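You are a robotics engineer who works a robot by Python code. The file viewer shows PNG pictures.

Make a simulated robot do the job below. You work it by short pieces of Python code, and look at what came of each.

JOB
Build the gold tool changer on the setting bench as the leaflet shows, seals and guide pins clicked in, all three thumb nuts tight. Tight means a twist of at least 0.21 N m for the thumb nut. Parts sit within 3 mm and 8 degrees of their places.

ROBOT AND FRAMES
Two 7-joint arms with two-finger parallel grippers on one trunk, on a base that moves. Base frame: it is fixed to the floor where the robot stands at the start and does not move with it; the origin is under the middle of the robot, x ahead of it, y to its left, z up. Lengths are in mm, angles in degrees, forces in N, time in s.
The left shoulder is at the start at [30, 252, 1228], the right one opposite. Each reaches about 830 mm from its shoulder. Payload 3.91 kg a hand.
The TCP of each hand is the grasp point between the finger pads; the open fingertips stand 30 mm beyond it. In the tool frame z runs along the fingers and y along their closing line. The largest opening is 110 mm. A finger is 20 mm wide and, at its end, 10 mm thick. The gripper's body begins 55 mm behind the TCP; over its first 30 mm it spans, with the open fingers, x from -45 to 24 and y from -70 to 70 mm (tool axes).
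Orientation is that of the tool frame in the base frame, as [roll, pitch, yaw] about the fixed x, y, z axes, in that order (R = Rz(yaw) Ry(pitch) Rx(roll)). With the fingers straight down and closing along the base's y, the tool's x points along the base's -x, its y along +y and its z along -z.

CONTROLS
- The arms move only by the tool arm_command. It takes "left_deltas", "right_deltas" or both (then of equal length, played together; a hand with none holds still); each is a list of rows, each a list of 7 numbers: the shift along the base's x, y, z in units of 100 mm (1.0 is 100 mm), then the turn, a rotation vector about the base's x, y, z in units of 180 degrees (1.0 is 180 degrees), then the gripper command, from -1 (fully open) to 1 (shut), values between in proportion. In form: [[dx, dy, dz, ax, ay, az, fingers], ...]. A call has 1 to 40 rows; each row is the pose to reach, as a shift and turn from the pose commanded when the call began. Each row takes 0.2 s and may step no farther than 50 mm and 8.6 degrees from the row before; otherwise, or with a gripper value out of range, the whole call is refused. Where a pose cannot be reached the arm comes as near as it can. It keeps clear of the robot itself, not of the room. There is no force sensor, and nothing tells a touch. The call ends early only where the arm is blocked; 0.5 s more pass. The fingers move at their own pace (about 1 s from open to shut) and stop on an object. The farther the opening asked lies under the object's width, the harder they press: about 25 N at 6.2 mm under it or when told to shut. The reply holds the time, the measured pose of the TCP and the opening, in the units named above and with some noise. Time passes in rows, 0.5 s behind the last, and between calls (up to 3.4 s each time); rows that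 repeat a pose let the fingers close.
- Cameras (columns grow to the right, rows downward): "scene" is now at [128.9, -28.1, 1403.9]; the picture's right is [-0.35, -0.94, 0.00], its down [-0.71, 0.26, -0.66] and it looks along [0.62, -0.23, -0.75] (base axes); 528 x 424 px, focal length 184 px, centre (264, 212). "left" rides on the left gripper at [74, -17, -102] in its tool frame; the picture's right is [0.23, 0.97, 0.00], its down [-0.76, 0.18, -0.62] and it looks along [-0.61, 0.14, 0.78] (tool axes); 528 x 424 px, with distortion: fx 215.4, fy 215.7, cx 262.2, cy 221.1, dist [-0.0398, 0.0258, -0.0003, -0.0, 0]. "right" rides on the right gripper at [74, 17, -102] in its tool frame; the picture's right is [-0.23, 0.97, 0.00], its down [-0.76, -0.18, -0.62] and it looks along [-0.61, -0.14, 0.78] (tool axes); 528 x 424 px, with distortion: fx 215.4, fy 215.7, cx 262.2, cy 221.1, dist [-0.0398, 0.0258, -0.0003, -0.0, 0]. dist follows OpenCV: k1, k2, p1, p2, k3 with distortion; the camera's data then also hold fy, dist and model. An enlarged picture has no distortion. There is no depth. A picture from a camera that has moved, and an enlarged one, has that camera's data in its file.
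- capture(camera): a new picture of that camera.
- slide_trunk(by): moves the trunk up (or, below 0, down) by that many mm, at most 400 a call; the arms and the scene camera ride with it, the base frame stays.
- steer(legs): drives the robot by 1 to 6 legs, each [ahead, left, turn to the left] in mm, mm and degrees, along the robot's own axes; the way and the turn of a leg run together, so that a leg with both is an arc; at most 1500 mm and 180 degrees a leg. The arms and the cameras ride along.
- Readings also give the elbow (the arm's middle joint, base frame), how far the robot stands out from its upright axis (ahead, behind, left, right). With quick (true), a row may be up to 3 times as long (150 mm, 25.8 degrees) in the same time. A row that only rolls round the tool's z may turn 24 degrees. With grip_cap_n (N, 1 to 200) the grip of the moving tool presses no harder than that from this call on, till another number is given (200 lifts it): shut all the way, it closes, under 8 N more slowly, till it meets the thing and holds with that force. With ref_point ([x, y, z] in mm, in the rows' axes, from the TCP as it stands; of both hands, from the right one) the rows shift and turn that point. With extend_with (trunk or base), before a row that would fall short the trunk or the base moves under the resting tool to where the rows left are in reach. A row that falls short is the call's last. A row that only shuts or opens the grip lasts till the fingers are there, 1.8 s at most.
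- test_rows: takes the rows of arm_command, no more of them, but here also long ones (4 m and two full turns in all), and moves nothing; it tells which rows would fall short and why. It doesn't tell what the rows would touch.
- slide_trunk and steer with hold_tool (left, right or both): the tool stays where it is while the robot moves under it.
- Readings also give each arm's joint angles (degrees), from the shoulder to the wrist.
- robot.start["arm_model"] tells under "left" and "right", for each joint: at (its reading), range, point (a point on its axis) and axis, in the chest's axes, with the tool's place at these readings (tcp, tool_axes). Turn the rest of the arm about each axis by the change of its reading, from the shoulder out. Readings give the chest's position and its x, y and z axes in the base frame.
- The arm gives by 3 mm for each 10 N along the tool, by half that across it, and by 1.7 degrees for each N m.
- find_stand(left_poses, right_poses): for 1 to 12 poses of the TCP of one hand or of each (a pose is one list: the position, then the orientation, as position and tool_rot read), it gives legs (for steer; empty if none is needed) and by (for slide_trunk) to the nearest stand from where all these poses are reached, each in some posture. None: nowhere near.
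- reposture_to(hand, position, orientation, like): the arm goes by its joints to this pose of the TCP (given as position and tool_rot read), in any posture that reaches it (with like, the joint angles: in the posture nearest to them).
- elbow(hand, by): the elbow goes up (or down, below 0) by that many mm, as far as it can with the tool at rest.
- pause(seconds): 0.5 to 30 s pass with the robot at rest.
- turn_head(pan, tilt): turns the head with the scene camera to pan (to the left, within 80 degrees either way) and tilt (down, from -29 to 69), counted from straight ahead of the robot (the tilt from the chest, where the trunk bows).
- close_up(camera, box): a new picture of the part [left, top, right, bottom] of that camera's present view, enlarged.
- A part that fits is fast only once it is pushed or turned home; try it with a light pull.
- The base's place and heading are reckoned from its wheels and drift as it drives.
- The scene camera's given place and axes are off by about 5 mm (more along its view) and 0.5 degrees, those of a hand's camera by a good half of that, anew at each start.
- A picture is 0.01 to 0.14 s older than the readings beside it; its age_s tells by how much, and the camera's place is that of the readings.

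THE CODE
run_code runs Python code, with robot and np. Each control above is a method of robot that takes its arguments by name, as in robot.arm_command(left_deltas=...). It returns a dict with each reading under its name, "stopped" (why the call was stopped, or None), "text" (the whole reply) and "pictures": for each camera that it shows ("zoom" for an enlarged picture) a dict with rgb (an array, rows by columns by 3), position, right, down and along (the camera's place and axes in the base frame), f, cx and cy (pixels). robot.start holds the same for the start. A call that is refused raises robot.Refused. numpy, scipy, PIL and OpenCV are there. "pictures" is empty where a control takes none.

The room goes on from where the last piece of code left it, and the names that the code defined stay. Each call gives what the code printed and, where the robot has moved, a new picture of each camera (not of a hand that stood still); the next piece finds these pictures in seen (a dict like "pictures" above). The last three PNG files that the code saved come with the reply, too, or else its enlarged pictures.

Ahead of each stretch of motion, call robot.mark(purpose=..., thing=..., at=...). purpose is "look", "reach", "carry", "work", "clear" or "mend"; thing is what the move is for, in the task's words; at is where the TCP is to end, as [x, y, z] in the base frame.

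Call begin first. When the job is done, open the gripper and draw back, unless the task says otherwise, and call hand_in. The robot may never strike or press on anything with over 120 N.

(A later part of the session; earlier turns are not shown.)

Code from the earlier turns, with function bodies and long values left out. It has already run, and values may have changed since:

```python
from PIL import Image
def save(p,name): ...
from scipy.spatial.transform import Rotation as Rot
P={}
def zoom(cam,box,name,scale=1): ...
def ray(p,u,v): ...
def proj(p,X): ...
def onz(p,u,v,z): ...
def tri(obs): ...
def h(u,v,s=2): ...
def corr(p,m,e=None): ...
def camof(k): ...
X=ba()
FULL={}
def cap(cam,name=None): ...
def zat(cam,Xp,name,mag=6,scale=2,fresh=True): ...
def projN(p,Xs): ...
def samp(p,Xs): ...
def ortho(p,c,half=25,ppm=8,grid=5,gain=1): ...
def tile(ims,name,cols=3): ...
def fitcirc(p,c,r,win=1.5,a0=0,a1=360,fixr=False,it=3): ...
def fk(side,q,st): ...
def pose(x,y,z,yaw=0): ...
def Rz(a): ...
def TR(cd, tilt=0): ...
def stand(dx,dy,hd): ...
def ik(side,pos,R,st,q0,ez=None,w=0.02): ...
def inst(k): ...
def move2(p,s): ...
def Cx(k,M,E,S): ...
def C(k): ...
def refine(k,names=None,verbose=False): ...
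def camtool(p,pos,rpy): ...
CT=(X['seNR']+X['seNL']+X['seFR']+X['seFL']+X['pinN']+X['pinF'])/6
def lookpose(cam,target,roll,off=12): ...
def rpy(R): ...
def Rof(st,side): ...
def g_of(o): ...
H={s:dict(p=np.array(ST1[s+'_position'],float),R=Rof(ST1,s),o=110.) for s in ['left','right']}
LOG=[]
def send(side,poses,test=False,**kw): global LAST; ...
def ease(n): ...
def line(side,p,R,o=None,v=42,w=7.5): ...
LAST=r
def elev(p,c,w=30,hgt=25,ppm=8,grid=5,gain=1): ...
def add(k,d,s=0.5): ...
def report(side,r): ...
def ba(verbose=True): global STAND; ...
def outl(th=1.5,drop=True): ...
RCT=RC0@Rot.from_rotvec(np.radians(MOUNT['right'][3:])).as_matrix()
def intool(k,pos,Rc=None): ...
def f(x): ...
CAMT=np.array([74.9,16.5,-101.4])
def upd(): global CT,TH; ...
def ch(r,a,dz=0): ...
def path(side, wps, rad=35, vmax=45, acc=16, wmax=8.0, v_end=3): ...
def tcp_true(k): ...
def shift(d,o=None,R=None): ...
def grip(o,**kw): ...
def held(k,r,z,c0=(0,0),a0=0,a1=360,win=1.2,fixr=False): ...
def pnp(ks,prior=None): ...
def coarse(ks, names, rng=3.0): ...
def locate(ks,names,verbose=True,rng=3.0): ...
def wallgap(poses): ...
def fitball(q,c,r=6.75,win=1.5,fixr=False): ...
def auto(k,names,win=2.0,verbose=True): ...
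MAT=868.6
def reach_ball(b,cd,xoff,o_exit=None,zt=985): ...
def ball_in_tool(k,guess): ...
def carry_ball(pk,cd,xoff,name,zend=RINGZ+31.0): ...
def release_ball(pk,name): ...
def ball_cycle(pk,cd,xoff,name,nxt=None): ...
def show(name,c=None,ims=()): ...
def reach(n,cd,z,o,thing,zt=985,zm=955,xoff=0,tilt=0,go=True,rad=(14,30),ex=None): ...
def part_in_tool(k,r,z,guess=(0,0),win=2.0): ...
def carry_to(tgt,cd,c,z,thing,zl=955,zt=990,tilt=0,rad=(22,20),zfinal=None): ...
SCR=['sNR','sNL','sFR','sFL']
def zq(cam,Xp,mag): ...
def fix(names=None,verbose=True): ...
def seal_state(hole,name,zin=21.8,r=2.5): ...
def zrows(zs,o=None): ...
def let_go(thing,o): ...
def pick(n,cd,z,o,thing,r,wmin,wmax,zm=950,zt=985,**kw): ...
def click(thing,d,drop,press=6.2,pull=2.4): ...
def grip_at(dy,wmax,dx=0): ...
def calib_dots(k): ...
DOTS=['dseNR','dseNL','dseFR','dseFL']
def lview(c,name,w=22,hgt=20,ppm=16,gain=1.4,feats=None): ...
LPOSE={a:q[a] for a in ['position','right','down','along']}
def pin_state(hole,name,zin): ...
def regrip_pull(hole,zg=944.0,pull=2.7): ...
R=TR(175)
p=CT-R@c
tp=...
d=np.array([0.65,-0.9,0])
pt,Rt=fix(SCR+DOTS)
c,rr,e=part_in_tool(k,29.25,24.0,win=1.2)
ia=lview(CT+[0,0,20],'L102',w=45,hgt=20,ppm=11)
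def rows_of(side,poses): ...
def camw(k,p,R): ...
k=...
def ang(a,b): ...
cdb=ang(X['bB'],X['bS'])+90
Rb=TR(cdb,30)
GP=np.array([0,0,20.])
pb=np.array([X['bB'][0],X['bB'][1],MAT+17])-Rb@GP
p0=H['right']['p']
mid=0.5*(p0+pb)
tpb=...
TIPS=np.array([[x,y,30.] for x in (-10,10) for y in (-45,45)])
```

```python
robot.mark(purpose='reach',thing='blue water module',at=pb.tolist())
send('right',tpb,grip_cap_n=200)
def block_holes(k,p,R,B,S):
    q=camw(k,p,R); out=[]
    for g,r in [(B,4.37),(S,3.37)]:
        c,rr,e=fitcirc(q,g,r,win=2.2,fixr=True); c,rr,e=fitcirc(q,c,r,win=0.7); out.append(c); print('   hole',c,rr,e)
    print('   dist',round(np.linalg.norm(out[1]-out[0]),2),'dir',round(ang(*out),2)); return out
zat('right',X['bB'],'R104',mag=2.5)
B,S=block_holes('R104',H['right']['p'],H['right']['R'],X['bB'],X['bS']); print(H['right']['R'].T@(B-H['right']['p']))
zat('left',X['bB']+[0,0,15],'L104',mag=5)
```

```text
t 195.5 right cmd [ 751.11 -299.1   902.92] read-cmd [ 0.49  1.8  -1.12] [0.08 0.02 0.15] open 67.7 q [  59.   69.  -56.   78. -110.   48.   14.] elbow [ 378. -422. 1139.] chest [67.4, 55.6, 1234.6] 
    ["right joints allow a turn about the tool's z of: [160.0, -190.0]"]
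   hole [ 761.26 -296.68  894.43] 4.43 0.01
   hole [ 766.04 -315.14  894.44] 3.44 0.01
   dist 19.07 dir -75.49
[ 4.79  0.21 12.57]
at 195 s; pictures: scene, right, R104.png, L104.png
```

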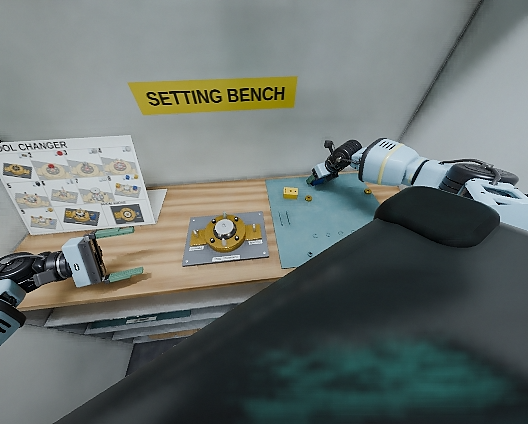

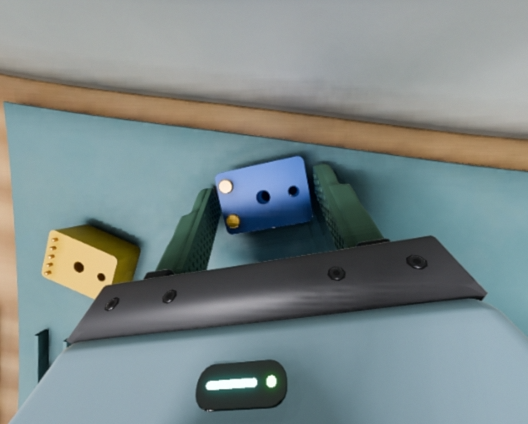

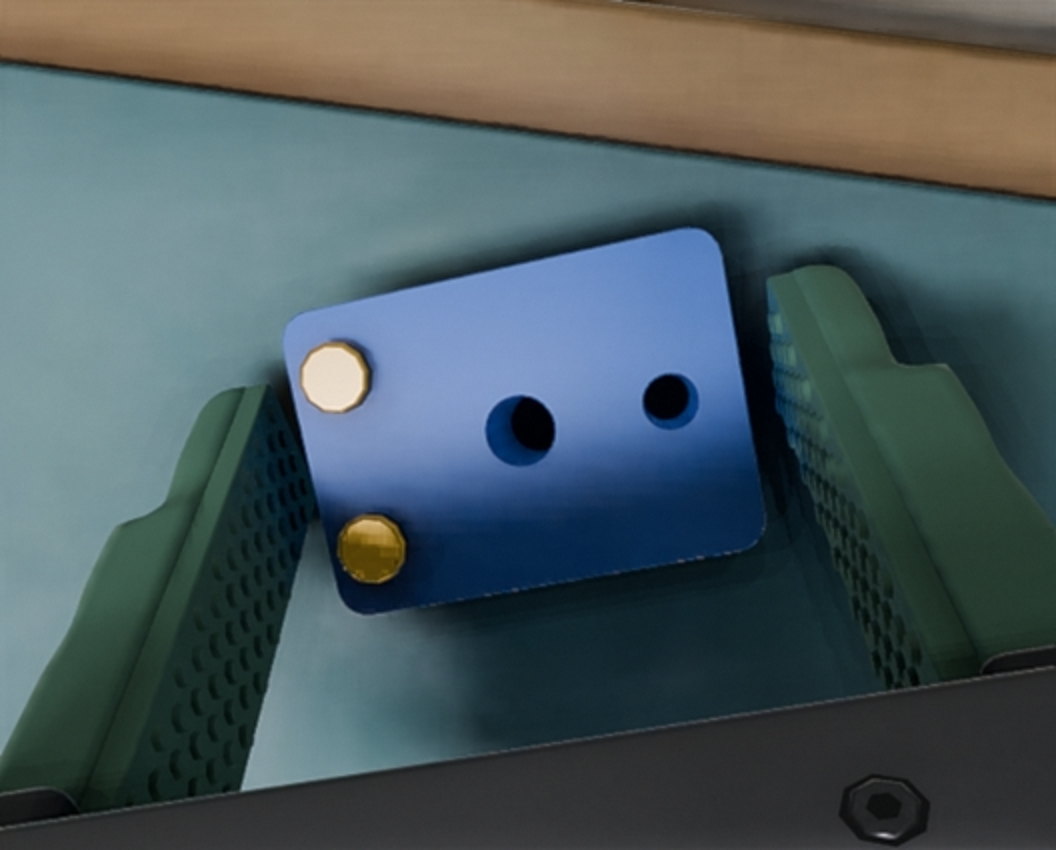

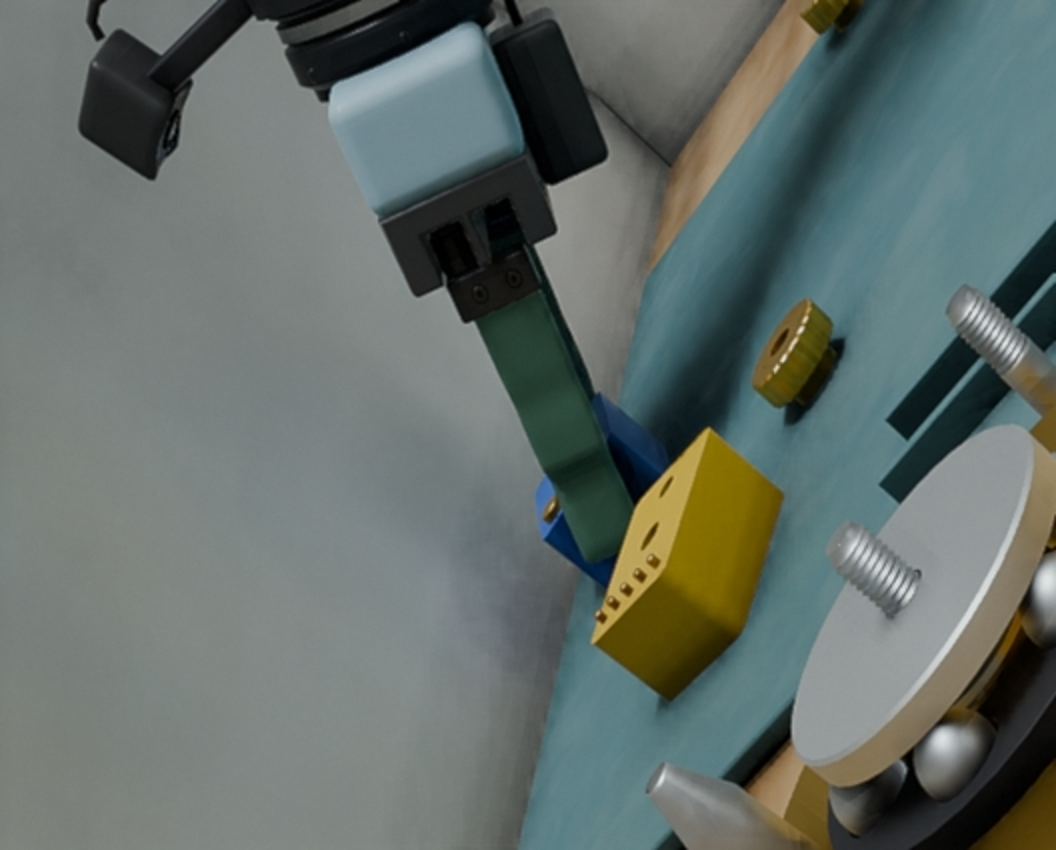

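```python
for n,ks in [('stS',['R32','R44','R62','L10','S10','R12']),('stW',['R56','R34','L10','S10','R12','R32']),('dS',['R32','R44','L10','S10','R54']),('dW',['R56','L10','R12','R51'])]:
    obs=[]
    for k in ks:
        if k in ('R32','R34'): locate(k,['seNR','seNL','seFR','seFL','pinN'],verbose=False)
        r0=3.0 if n[0]=='s' else 2.0
        c,rr,e=fitcirc(C(k),X[n],r0,win=0.8); print(n,k,Rz(-TH)@(c-CT),rr,e)
rep=grip(0); assert 50<rep['right_opening']<55
zat('right',X['bB'],'R105',mag=2.5)
B,S=block_holes('R105',H['right']['p'],H['right']['R'],X['bB'],X['bS'])
cB=H['right']['R'].T@(B-H['right']['p']); cS=H['right']['R'].T@(S-H['right']['p'])
STW=ch(95.8,-90,14.45); STS=ch(95.8,90,14.45); print(STW,STS)
def carry_block(stud,R0cd,tilt,thing,zl=965,zt=990):
    cd=R0cd+(TH-ang(B,S)); R=TR(cd,tilt); p=np.array([stud[0],stud[1],stud[2]+4+26])-R@cB; p0=H['right']['p']
    back=-H['right']['R'][:,2]*[1,1,0]*25
    tp=path('right',[((p0[0]+back[0],p0[1]+back[1],zl),None,None),((p[0],p[1],zt),R,None),(p,None,None)],rad=[25,22],v_end=1.5,acc=13)
    t=send('right',tp,test=True); print(cd,len(tp),wallgap(tp),t); assert t.startswith('every')
    robot.mark(purpose='carry',thing=thing,at=(p+[0,0,-44]).tolist()); send('right',tp)
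carry_block(STW,cdb,30,'blue water module')
pt,Rt=fix(SCR+DOTS); zat('right',pt+Rt@cB,'R106',mag=2.5); B2,S2=block_holes('R106',pt,Rt,pt+Rt@cB,pt+Rt@cS); print('hole-stud',B2-STW,'yaw err',ang(B2,S2)-TH)
tile([lview(STW+[0,0,12],'L106',w=45,hgt=28,ppm=11)],'t1')
```

```text
stS R32 [ 0.29 96.15 14.45] 3.02 0.02
stS R44 [ 0.24 96.13 14.45] 3.0 0.01
stS R62 [ 0.51 96.04 14.45] 3.01 0.03
stS L10 [ 0.4  95.78 14.45] 3.06 0.05
stS S10 [ 0.52 96.21 14.45] 2.97 0.06
stS R12 [-0.08 95.54 14.45] 3.95 0.2
stW R56 [ -0.05 -96.86  14.46] 3.01 0.03
stW R34 [  0.42 -96.98  14.46] 3.06 0.05
stW L10 [  0.49 -96.45  14.46] 3.02 0.03
stW S10 [  0.78 -95.99  14.46] 3.03 0.05
stW R12 [  0.5  -95.5   14.46] 3.04 0.03
stW R32 [  0.43 -96.75  14.46] 3.02 0.03
dS R32 [ 19.18  96.02 -13.13] 1.72 0.05
dS R44 [ 19.06  95.96 -13.13] 1.66 0.04
dS L10 [ 19.11  95.77 -13.13] 1.72 0.06
dS S10 [ 19.68  96.09 -13.13] 1.72 0.07
dS R54 [ 19.25  96.61 -13.13] 1.8 0.06
dW R56 [ 19.46 -96.63 -13.12] 2.27 0.08
dW L10 [ 19.43 -96.4  -13.12] 1.72 0.04
dW R12 [ 19.34 -95.66 -13.12] 1.77 0.04
dW R51 [ 19.27 -96.07 -13.12] 3.01 0.08
t 196.5 right cmd [ 751.11 -299.1   902.92] read-cmd [ 0.39  1.9  -1.32] [-0.   0.   0.1] open 55.4 q [  59.   69.  -56.   78. -110.   48.   14.] elbow [ 378. -422. 1139.] chest [67.5, 55.7, 1234.6] 
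    ["right joints allow a turn about the tool's z of: [160.0, -190.0]"]
Traceback (most recent call last):
  File "code85", line 8, in <module>
    rep=grip(0); assert 50<rep['right_opening']<55
                        ^^^^^^^^^^^^^^^^^^^^^^^^^^
AssertionError
at 197 s; pictures: scene, right
```

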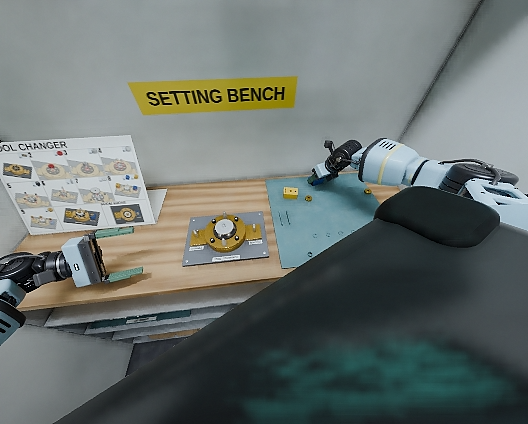

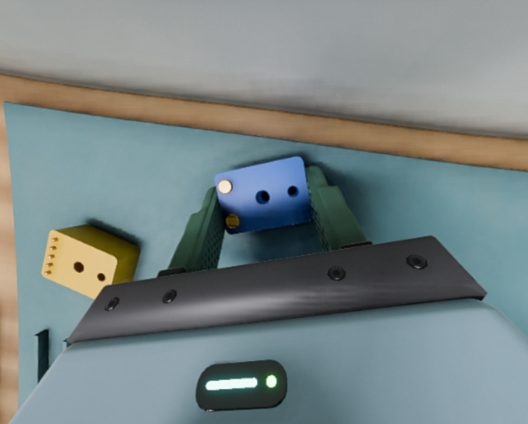

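```python
zat('right',X['bB'],'R105',mag=2.5)
B,S=block_holes('R105',H['right']['p'],H['right']['R'],X['bB'],X['bS'])
cB=H['right']['R'].T@(B-H['right']['p']); cS=H['right']['R'].T@(S-H['right']['p'])
STW=CT+Rz(TH)@np.array([0.3,-96.05,14.8]); STS=CT+Rz(TH)@np.array([0.25,96.0,14.8]); print(STW,STS)
def carry_block(stud,R0cd,tilt,thing,zl=965,zt=990):
    cd=R0cd+(TH-ang(B,S)); R=TR(cd,tilt); p=np.array([stud[0],stud[1],stud[2]+4+26])-R@cB; p0=H['right']['p']
    back=-H['right']['R'][:,2]*[1,1,0]*25
    tp=path('right',[((p0[0]+back[0],p0[1]+back[1],zl),None,None),((p[0],p[1],zt),R,None),(p,None,None)],rad=[25,22],v_end=1.5,acc=13)
    t=send('right',tp,test=True); print(cd,len(tp),wallgap(tp),t); assert t.startswith('every')
    robot.mark(purpose='carry',thing=thing,at=(p+[0,0,-44]).tolist()); send('right',tp)
carry_block(STW,cdb,30,'blue water module')
pt,Rt=fix(SCR+DOTS); zat('right',pt+Rt@cB,'R106',mag=2.5); B2,S2=block_holes('R106',pt,Rt,pt+Rt@cB,pt+Rt@cS); print('hole-stud',B2-STW,'yaw err',ang(B2,S2)-TH)
tile([lview(STW+[0,0,12],'L106',w=45,hgt=28,ppm=11)],'t1')
```

```text
hole [ 761.14 -296.25  894.43] 4.45 0.01
   hole [ 765.92 -314.75  894.44] 3.46 0.02
   dist 19.1 dir -75.52
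[546.85  15.65 919.2 ] [564.93 206.85 919.2 ]
84.70322263292829 17 11.3 every row is in reach
t 200.4 right cmd [546.11   5.25 957.69] read-cmd [-0.21  0.35 -0.09] [-0.11 -0.08  0.05] open 0.1 q [  65.   58.  -60.  116. -104.   65.  -14.] elbow [ 416. -371. 1110.] chest [67.7, 54.7, 1233.5] 
    ["right joints allow a turn about the tool's z of: [190.0, -160.0]"]
   fix: tcp-cmd [-1.11  0.29  0.99] rot [-0.11 -0.1  -0.14] {'sNR': 0.1, 'sFR': 0.3, 'dseNR': 0.1, 'dseNL': 0.2, 'dseFR': 0.2}
   hole [545.19  15.55 950.17] 4.04 0.17
   hole [563.98  14.11 950.21] 3.17 0.14
   dist 18.84 dir -4.4
hole-stud [-1.66 -0.09 30.97] yaw err 1.0117963346673235
at 200 s; pictures: scene, right, R105.png, R106.png, t1.png
```

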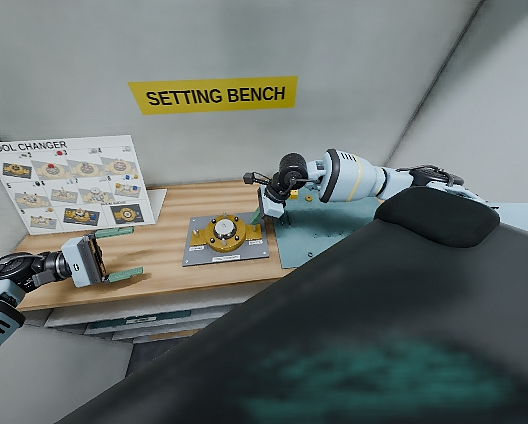

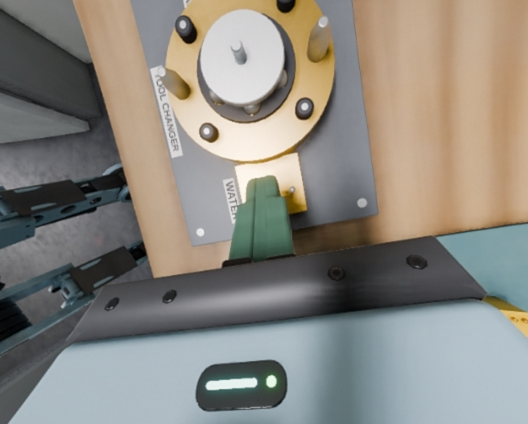

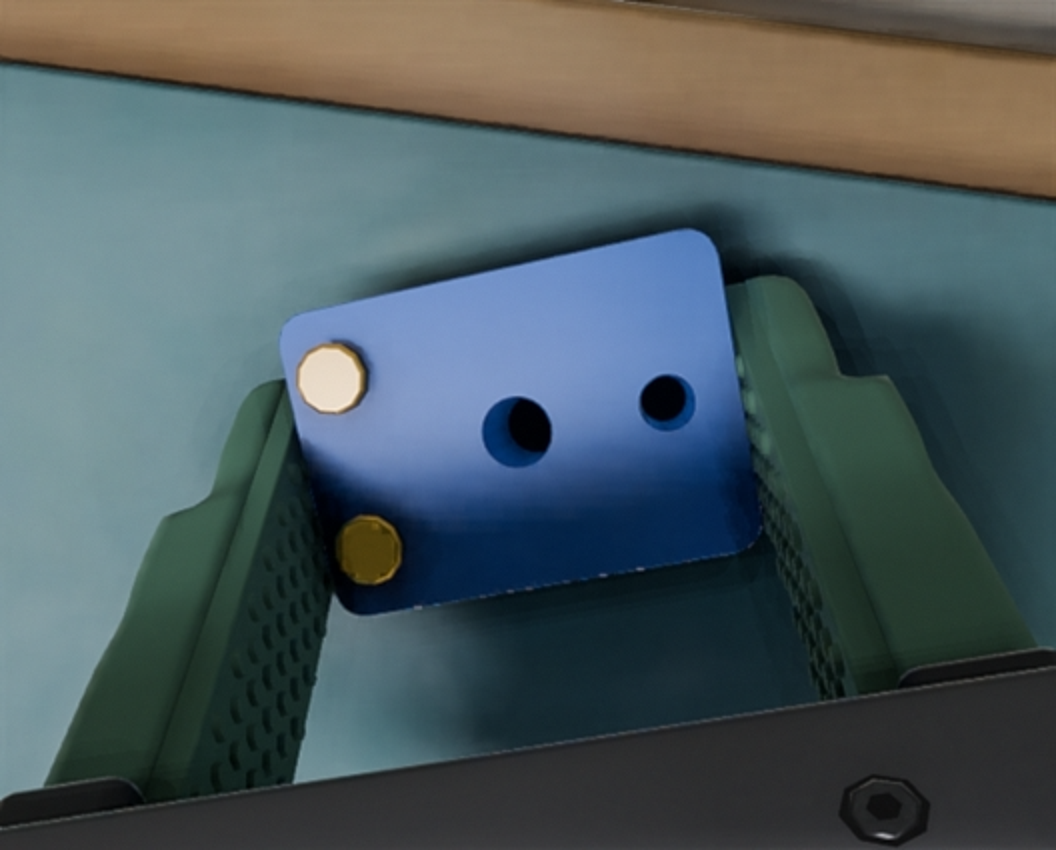

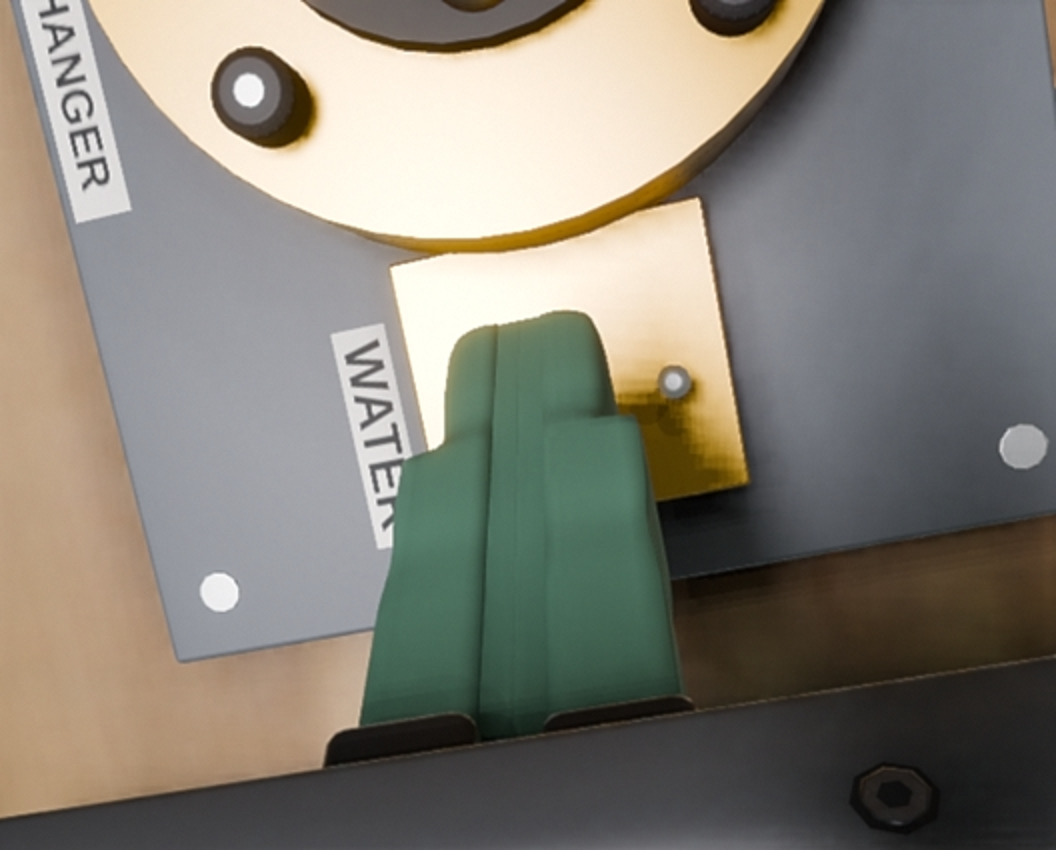

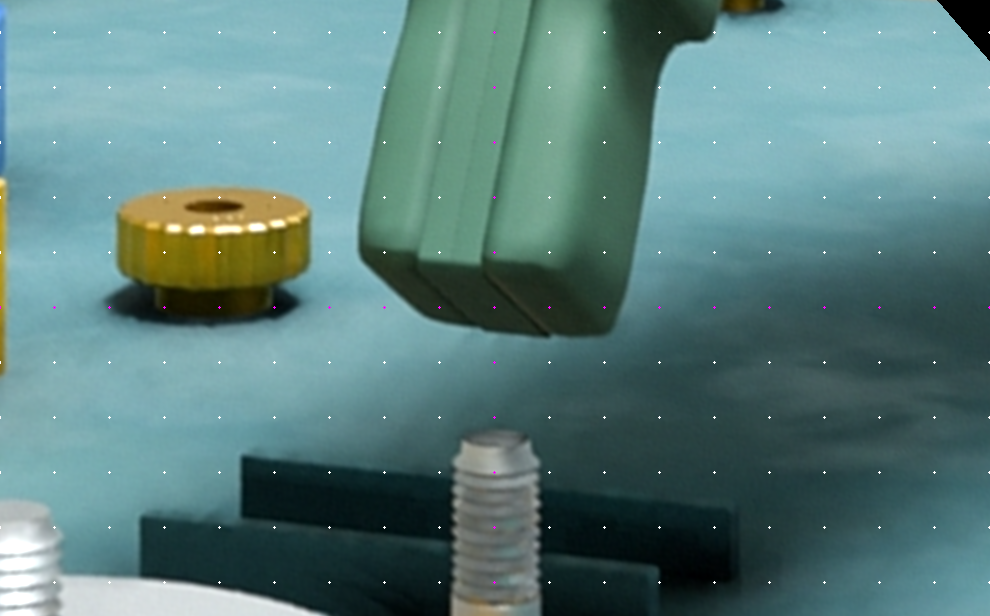

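```python
zat('left',X['bB']+[-30,30,0],'L107',mag=6); q=C('L107'); q.update(LPOSE)
q0=C('L94'); 
tile([elev(q,X['bB'],w=70,hgt=40,ppm=7),elev(C('L56'),X['bB'],w=70,hgt=40,ppm=7)],'t1',cols=1)
for l in LOG[-12:]: print(l)
print(LAST['text'])
```

```text
(173.1, 'right', array([ 648.07, -320.73,  900.  ]), array([ 0.33, -0.27, -1.3 ]), array([0.12, 0.07, 0.1 ]), 72.5)
(174.1, 'right', array([ 648.3 , -319.86,  900.  ]), array([-0.3 , -0.44, -0.1 ]), array([0.12, 0.07, 0.1 ]), 56.1)
(177.8, 'right', array([555.52, 111.44, 974.  ]), array([ 0.38,  0.46, -0.4 ]), array([ 0.1 , -0.01, -0.1 ]), 0.0)
(181.4, 'right', array([ 648. , -319.7,  899.2]), array([0.1, 0.4, 0. ]), array([0.17, 0.26, 0.2 ]), 72.9)
(182.7, 'right', array([ 648. , -319.7,  898.5]), array([-0.2,  0.4,  0.6]), array([ 0.37,  0.21, -0.1 ]), 56.8)
(183.6, 'right', array([ 648. , -319.7,  905.5]), array([ 0.6,  0.3, -0.5]), array([ 0.37,  0.21, -0.1 ]), 56.8)
(187.7, 'right', array([554.87, 111.39, 973.  ]), array([-0.97,  1.51, -1.  ]), array([0.21, 0.08, 0.2 ]), 56.8)
(189.1, 'right', array([555.52, 110.49, 949.1 ]), array([-0.32,  0.31,  0.7 ]), array([ 0.5 , -0.04,  0.2 ]), 56.8)
(189.6, 'right', array([555.52, 110.49, 949.1 ]), array([-0.22,  0.11,  0.5 ]), array([-0.1 ,  0.01,  0.2 ]), 65.8)
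(195.5, 'right', array([ 751.11, -299.1 ,  902.92]), array([ 0.49,  1.8 , -1.12]), array([0.08, 0.02, 0.15]), 67.7)
(196.5, 'right', array([ 751.11, -299.1 ,  902.92]), array([ 0.39,  1.9 , -1.32]), array([-0. ,  0. ,  0.1]), 55.4)
(200.4, 'right', array([546.11,   5.25, 957.69]), array([-0.21,  0.35, -0.09]), array([-0.11, -0.08,  0.05]), 0.1)
time: 200.4
left_position: [490.1, 368.6, 966.0]
left_tool_rot: [-105.4, -27.2, -161.5]
left_opening: 109.9
left_joint angles: [70.0, 39.7, -67.9, 68.9, -34.9, 70.5, -158.6]
left_elbow: [154.5, 558.9, 1080.2]
right_position: [545.9, 5.6, 957.6]
right_tool_rot: [179.9, -29.9, 84.8]
right_opening: 0.1
right_joint angles: [64.6, 57.5, -59.7, 116.2, -103.7, 65.3, -13.9]
right_elbow: [416.3, -371.2, 1110.4]
right joints allow a turn about the tool's z of: [190.0, -160.0]
trunk travel left (down, up): [-482.0, 33.0]
robot x, y, heading: [55.9, 51.8, 20.0]
stands out: [586.0, 280.0, 518.0, 595.0]
chest position: [67.7, 54.7, 1233.5]
chest axes: [[0.9096, 0.3266, -0.2566], [-0.3379, 0.9412, -0.0001], [0.2415, 0.0868, 0.9665]]
head pan, tilt: [-32.0, 49.9]
at 200 s; pictures: L107.png, t1.png
```

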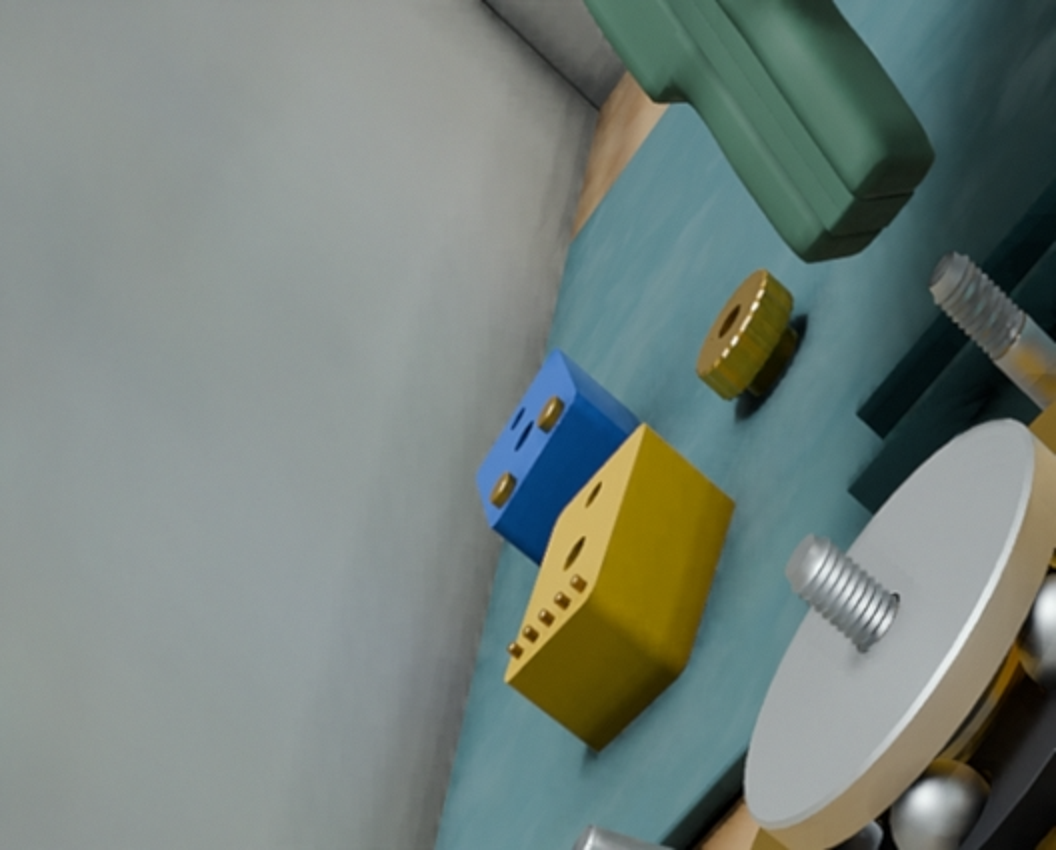

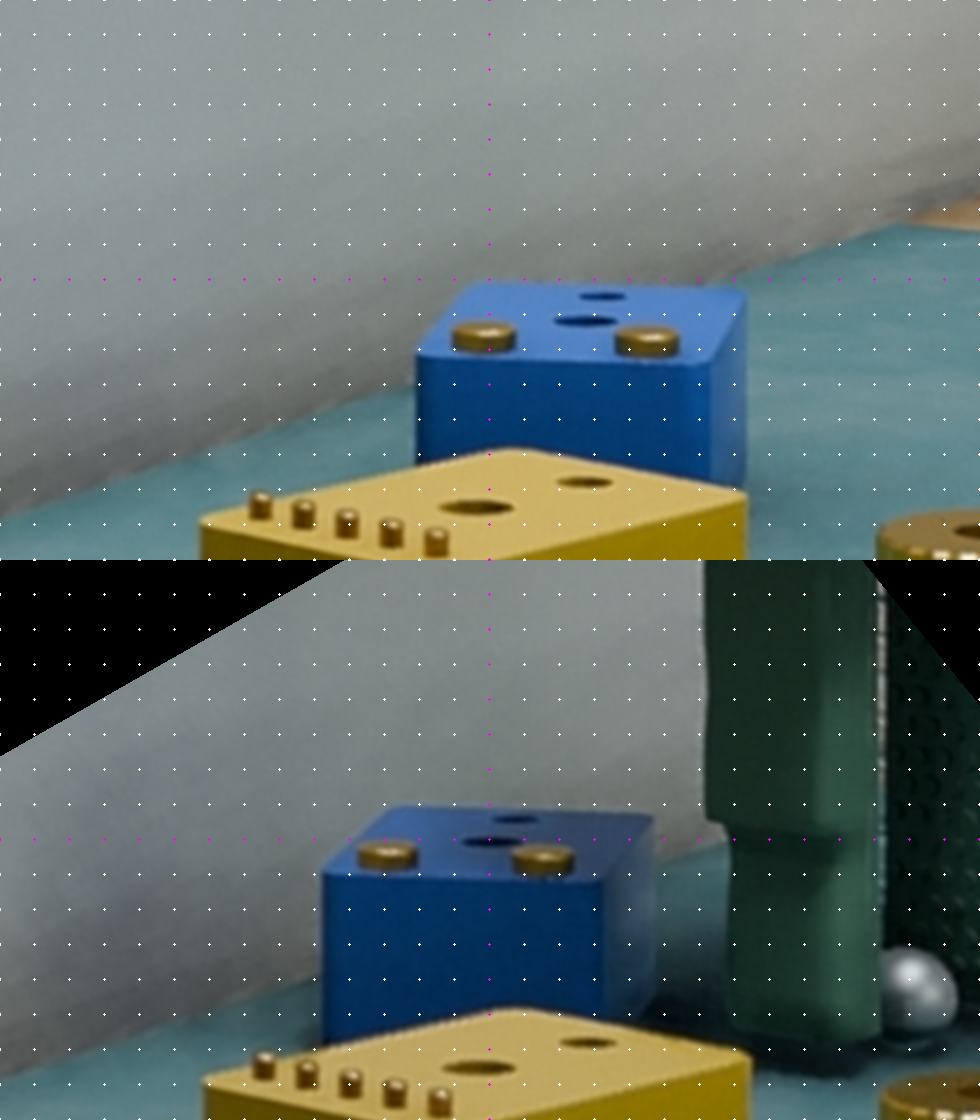

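```python
cap('scene'); cap('right'); cap('left')
Image.fromarray(np.array(FULL['scene']['rgb']).astype(np.uint8)).resize((1056,848)).save('sc.png')
zat('scene',[735,-272,894],'Sb',mag=6)
zat('left',[735,-272,894],'Lb',mag=6)
```

```text
at 200 s; pictures: sc.png, Sb.png, Lb.png
```

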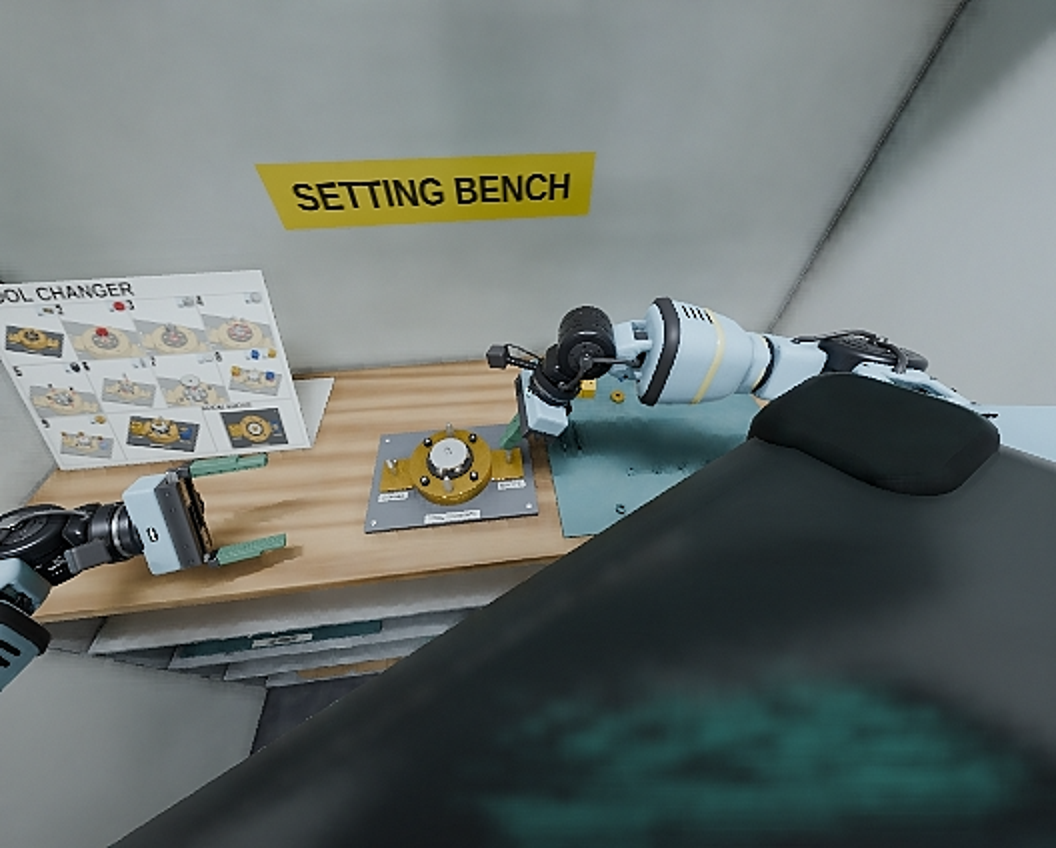

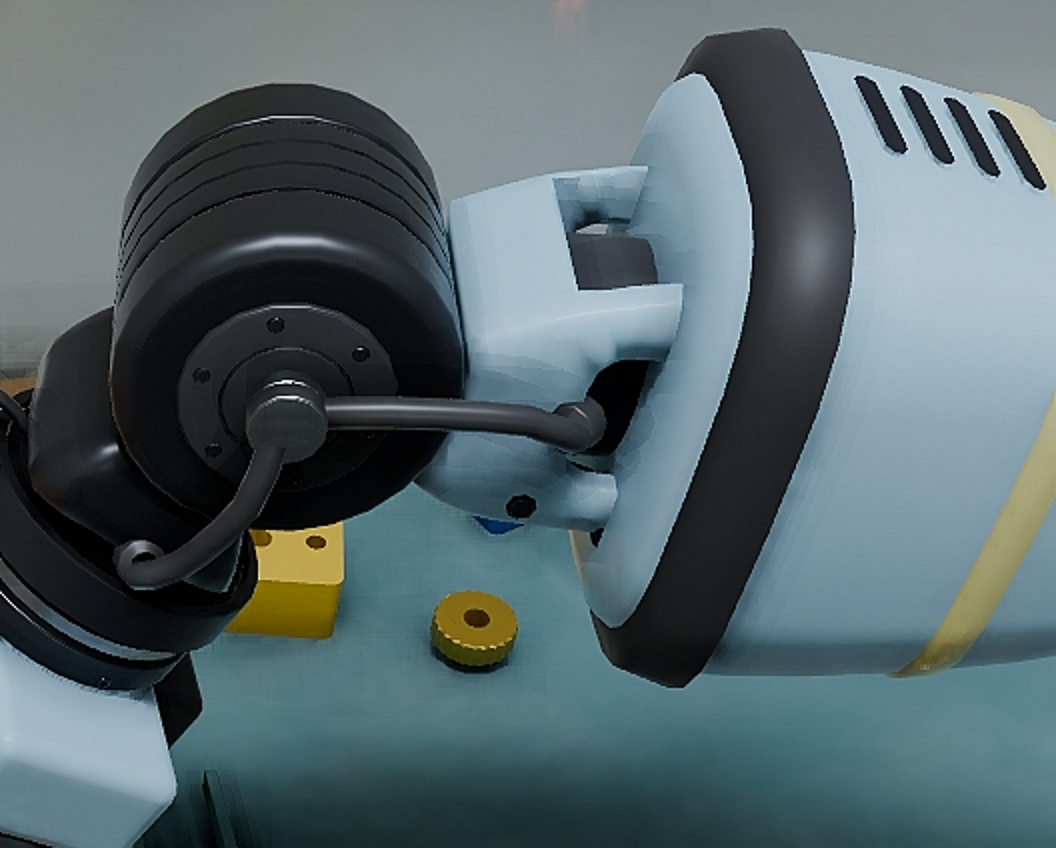

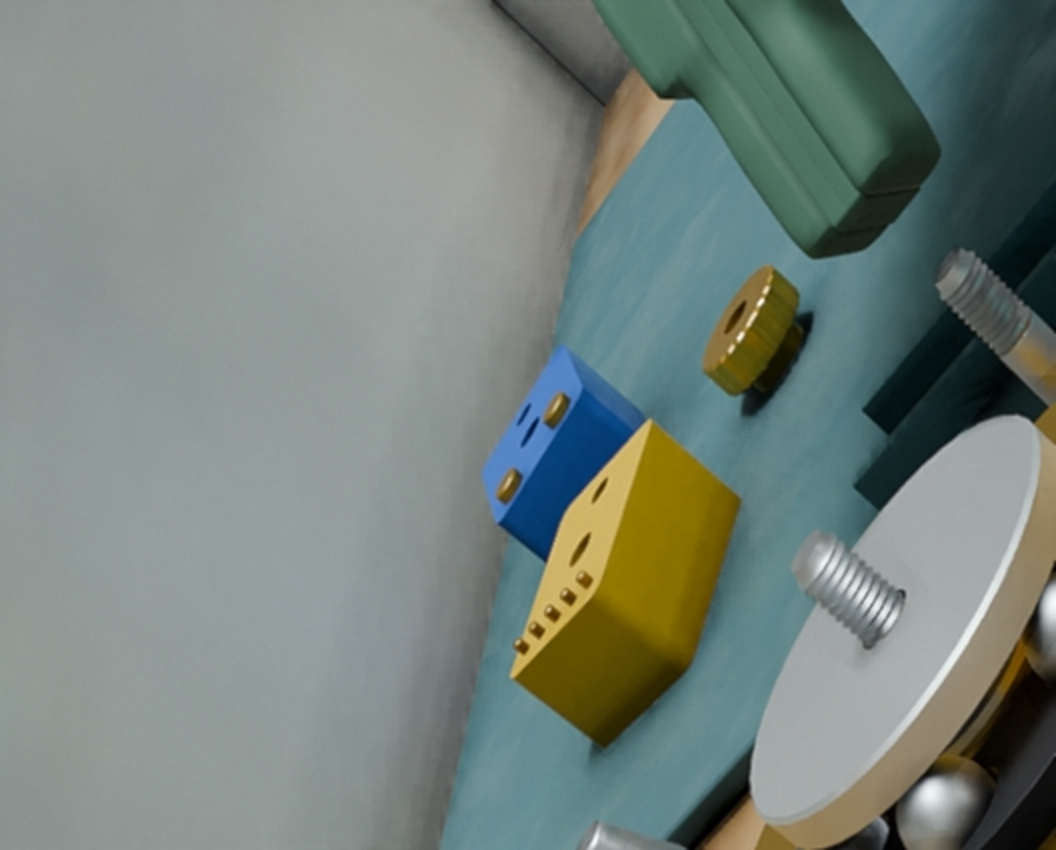

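```python
q=C('Lb'); q.update(LPOSE)
for n,(u,v),z in [('big',(530,432),894.4),('small',(523,414),894.4),('c1',(561,346),894.4),('c2',(579,361),894.4),('c3',(499,524),894.4),('c4',(483,475),894.4),('yB',(580,549),894.4),('yS',(599,491),894.4),('nut1',(736,317),882.4)]:
    print(n,onz(q,u/2-.25,v/2-.25,z))
print({k:X[k] for k in ['bB','bS','yB','yS','nut1','nut2','nut3']})
print(B,S,cB)
ortho(q,[735,-272,894.4],half=50,ppm=8,grid=10).save('o1.png')
print(LOG[-6:] if isinstance(LOG,list) else type(LOG))
```

```text
big [ 735.41 -272.65  894.4 ]
small [ 741.35 -292.14  894.4 ]
c1 [ 724.37 -302.03  894.4 ]
c2 [ 712.83 -273.93  894.4 ]
c3 [ 745.57 -240.18  894.4 ]
c4 [ 760.61 -289.15  894.4 ]
yB [ 699.99 -160.24  894.4 ]
yS [ 694.12 -177.93  894.4 ]
nut1 [ 659.23 -223.49  882.4 ]
{'bB': array([ 760.79, -296.58,  894.43]), 'bS': array([ 765.58, -314.96,  894.44]), 'yB': array([ 700.37, -160.93,  894.37]), 'yS': array([ 694.42, -179.01,  894.39]), 'nut1': array([ 659.99, -225.17,  882.44]), 'nut2': array([ 647.34, -480.14,  882.45]), 'nut3': array([ 449.36, -418.56,  882.43])}
[ 761.14 -296.25  894.43] [ 765.92 -314.75  894.44] [ 4.78 -0.23 12.57]
[(187.7, 'right', array([554.87, 111.39, 973.  ]), array([-0.97,  1.51, -1.  ]), array([0.21, 0.08, 0.2 ]), 56.8), (189.1, 'right', array([555.52, 110.49, 949.1 ]), array([-0.32,  0.31,  0.7 ]), array([ 0.5 , -0.04,  0.2 ]), 56.8), (189.6, 'right', array([555.52, 110.49, 949.1 ]), array([-0.22,  0.11,  0.5 ]), array([-0.1 ,  0.01,  0.2 ]), 65.8), (195.5, 'right', array([ 751.11, -299.1 ,  902.92]), array([ 0.49,  1.8 , -1.12]), array([0.08, 0.02, 0.15]), 67.7), (196.5, 'right', array([ 751.11, -299.1 ,  902.92]), array([ 0.39,  1.9 , -1.32]), array([-0. ,  0. ,  0.1]), 55.4), (200.4, 'right', array([546.11,   5.25, 957.69]), array([-0.21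,  0.35, -0.09]), array([-0.11, -0.08,  0.05]), 0.1)]
at 200 s; pictures: o1.png
```

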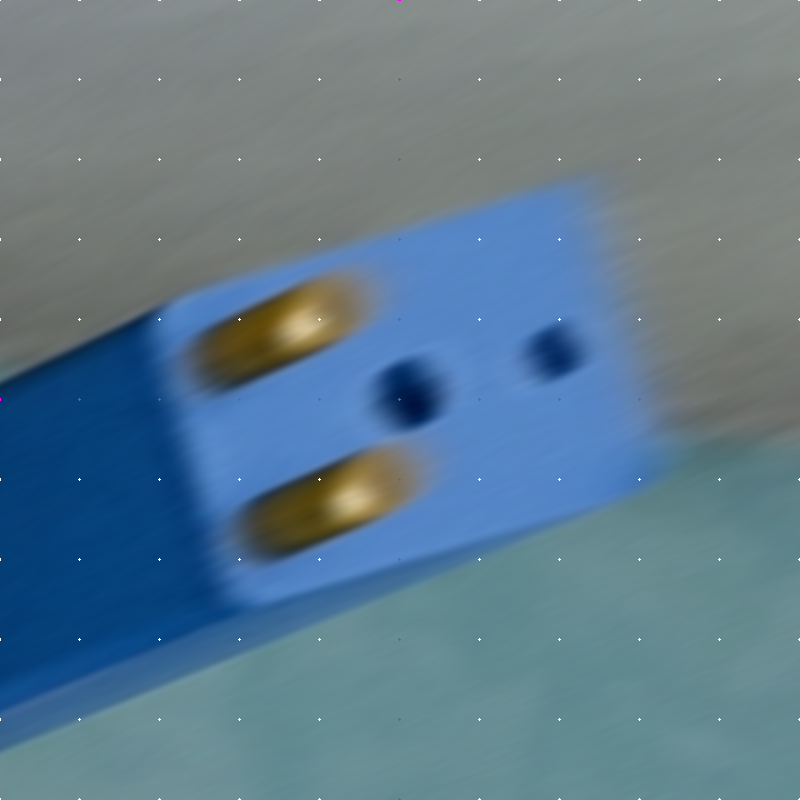

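```python
print(list(P.keys())[-25:])
for l in LOG:
    if 0.5<l[5]<100: print(l[0],l[1],l[2],l[5])
def show(k,name,s=2):
    im=Image.fromarray(np.array(P[k]['rgb']).astype(np.uint8)); im.resize((im.width*s,im.height*s),Image.BICUBIC).save(name+'.png')
show('R104','a1'); show('R105','a2'); show('L104','a3')
```

```text
['Rq209', 'Rq210', 'Rq211', 'Rq212', 'Rq213', 'Rq214', 'Rq215', 'Lq216', 'L102', 'Lq217', 'L103', 'R104', 'L104', 'R105', 'Rq218', 'Rq219', 'Rq220', 'Rq221', 'Rq222', 'R106', 'Lq223', 'L106', 'L107', 'Sb', 'Lb']
11.9 right [ 468.65 -181.7   925.  ] 43.8
13.0 right [ 468.81 -181.99  902.5 ] 43.8
13.5 right [ 468.81 -181.99  902.5 ] 30.1
16.5 right [554.96 111.42 978.  ] 30.1
17.8 right [554.87 111.39 942.22] 30.1
18.3 right [554.87 111.39 942.22] 38.3
22.5 right [ 726.61 -427.64  930.  ] 38.3
23.4 right [ 727.3  -428.85  909.9 ] 38.3
24.2 right [ 727.3  -428.85  909.9 ] 23.0
28.4 right [555.62 111.3  985.1 ] 23.0
29.9 right [554.95 112.11 941.91] 23.0
30.7 right [554.95 112.11 941.91] 27.9
34.2 right [466.91 -94.28 902.33] 26.3
34.7 right [466.91 -94.28 902.33] 12.2
37.4 right [526.82  98.19 941.5 ] 12.2
38.2 right [526.82  98.19 941.5 ] 18.3
41.8 right [ 576.55 -323.11  902.32] 26.3
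42.4 right [ 576.55 -323.11  902.32] 12.2
46.2 right [583.72 124.24 941.5 ] 12.2
46.8 right [583.72 124.24 941.5 ] 18.5
50.4 right [ 700.03 -237.75  902.32] 26.1
50.9 right [ 700.03 -237.75  902.32] 12.2
54.5 right [580.5   93.66 941.5 ] 12.2
55.0 right [580.5   93.66 941.5 ] 18.2
58.6 right [ 705.83 -307.24  902.33] 26.0
59.1 right [ 705.83 -307.24  902.33] 12.2
63.1 right [552.67  79.87 941.5 ] 12.2
63.9 right [552.67  79.87 941.5 ] 18.2
67.8 right [ 503.64 -417.53  902.32] 26.2
68.6 right [ 503.64 -417.53  902.32] 12.3
73.0 right [558.63 142.68 941.5 ] 12.3
73.6 right [558.63 142.68 941.5 ] 18.3
77.8 right [ 741.22 -381.82  902.34] 26.0
78.6 right [ 741.22 -381.82  902.34] 12.3
82.8 right [530.08 129.44 941.5 ] 12.3
83.4 right [530.08 129.44 941.5 ] 18.4
86.4 right [ 429.11 -143.12  908.3 ] 26.4
87.2 right [ 429.11 -143.12  908.3 ] 12.8
90.5 right [520.98 153.35 947.7 ] 12.8
91.7 right [521.08 153.55 932.4 ] 12.8
93.1 right [521.08 153.55 937.25] 12.8
93.4 right [521.08 153.55 938.35] 12.8
94.1 right [521.08 153.55 938.35] 20.7
97.5 right [ 423.55 -202.91  908.3 ] 25.8
98.3 right [ 423.55 -202.91  908.3 ] 12.3
101.4 right [513.07  76.58 947.2 ] 12.3
103.7 right [512.97  76.28 938.3 ] 12.5
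104.4 right [512.97  76.28 938.3 ] 20.5
107.8 right [ 417.99 -262.76  908.5 ] 25.8
108.4 right [ 417.99 -262.76  908.5 ] 12.6
112.2 right [596.67 145.58 947.2 ] 12.6
114.4 right [597.22 145.78 938.9 ] 12.7
115.1 right [597.22 145.78 938.9 ] 20.3
119.6 right [ 467.11 -462.62  908.5 ] 25.8
120.3 right [ 467.79 -462.04  908.5 ] 12.4
124.5 right [589.92  70.01 947.2 ] 12.4
126.8 right [589.82  69.71 938.35] 12.4
127.5 right [589.82  69.71 938.35] 20.5
131.3 right [ 412.4  -322.38  912.5 ] 27.4
131.9 right [ 412.23 -322.85  912.5 ] 12.5
135.8 right [608.59 106.47 951.  ] 12.5
138.4 right [609.34 106.62 939.8 ] 12.5
139.5 right [609.34 106.62 945.6 ] 12.5
140.5 right [609.99 106.37 933.7 ] 12.5
141.2 right [609.99 106.37 931.9 ] 12.5
142.3 right [609.99 106.37 939.2 ] 19.7
143.3 right [610. 106. 965.] 19.7
148.6 right [609.34 106.21 944.  ] 24.0
149.1 right [609.36 106.52 944.  ] 12.6
149.8 right [609.36 106.52 946.7 ] 12.6
150.6 right [609.36 106.52 946.7 ] 21.7
154.7 right [ 406.89 -382.27  912.5 ] 27.4
155.3 right [ 407.04 -381.93  912.5 ] 12.6
159.5 right [500.87 116.57 950.5 ] 12.6
160.8 right [501.97 117.07 936.6 ] 12.6
167.4 right [501.88 116.4  944.  ] 24.2
168.0 right [501.83 115.77 944.  ] 12.6
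168.7 right [501.83 115.77 946.7 ] 12.6
169.4 right [501.83 115.77 946.7 ] 21.6
173.1 right [ 648.07 -320.73  900.  ] 72.5
174.1 right [ 648.3  -319.86  900.  ] 56.1
181.4 right [ 648.  -319.7  899.2] 72.9
182.7 right [ 648.  -319.7  898.5] 56.8
183.6 right [ 648.  -319.7  905.5] 56.8
187.7 right [554.87 111.39 973.  ] 56.8
189.1 right [555.52 110.49 949.1 ] 56.8
189.6 right [555.52 110.49 949.1 ] 65.8
195.5 right [ 751.11 -299.1   902.92] 67.7
196.5 right [ 751.11 -299.1   902.92] 55.4
at 200 s; pictures: a1.png, a2.png, a3.png
```

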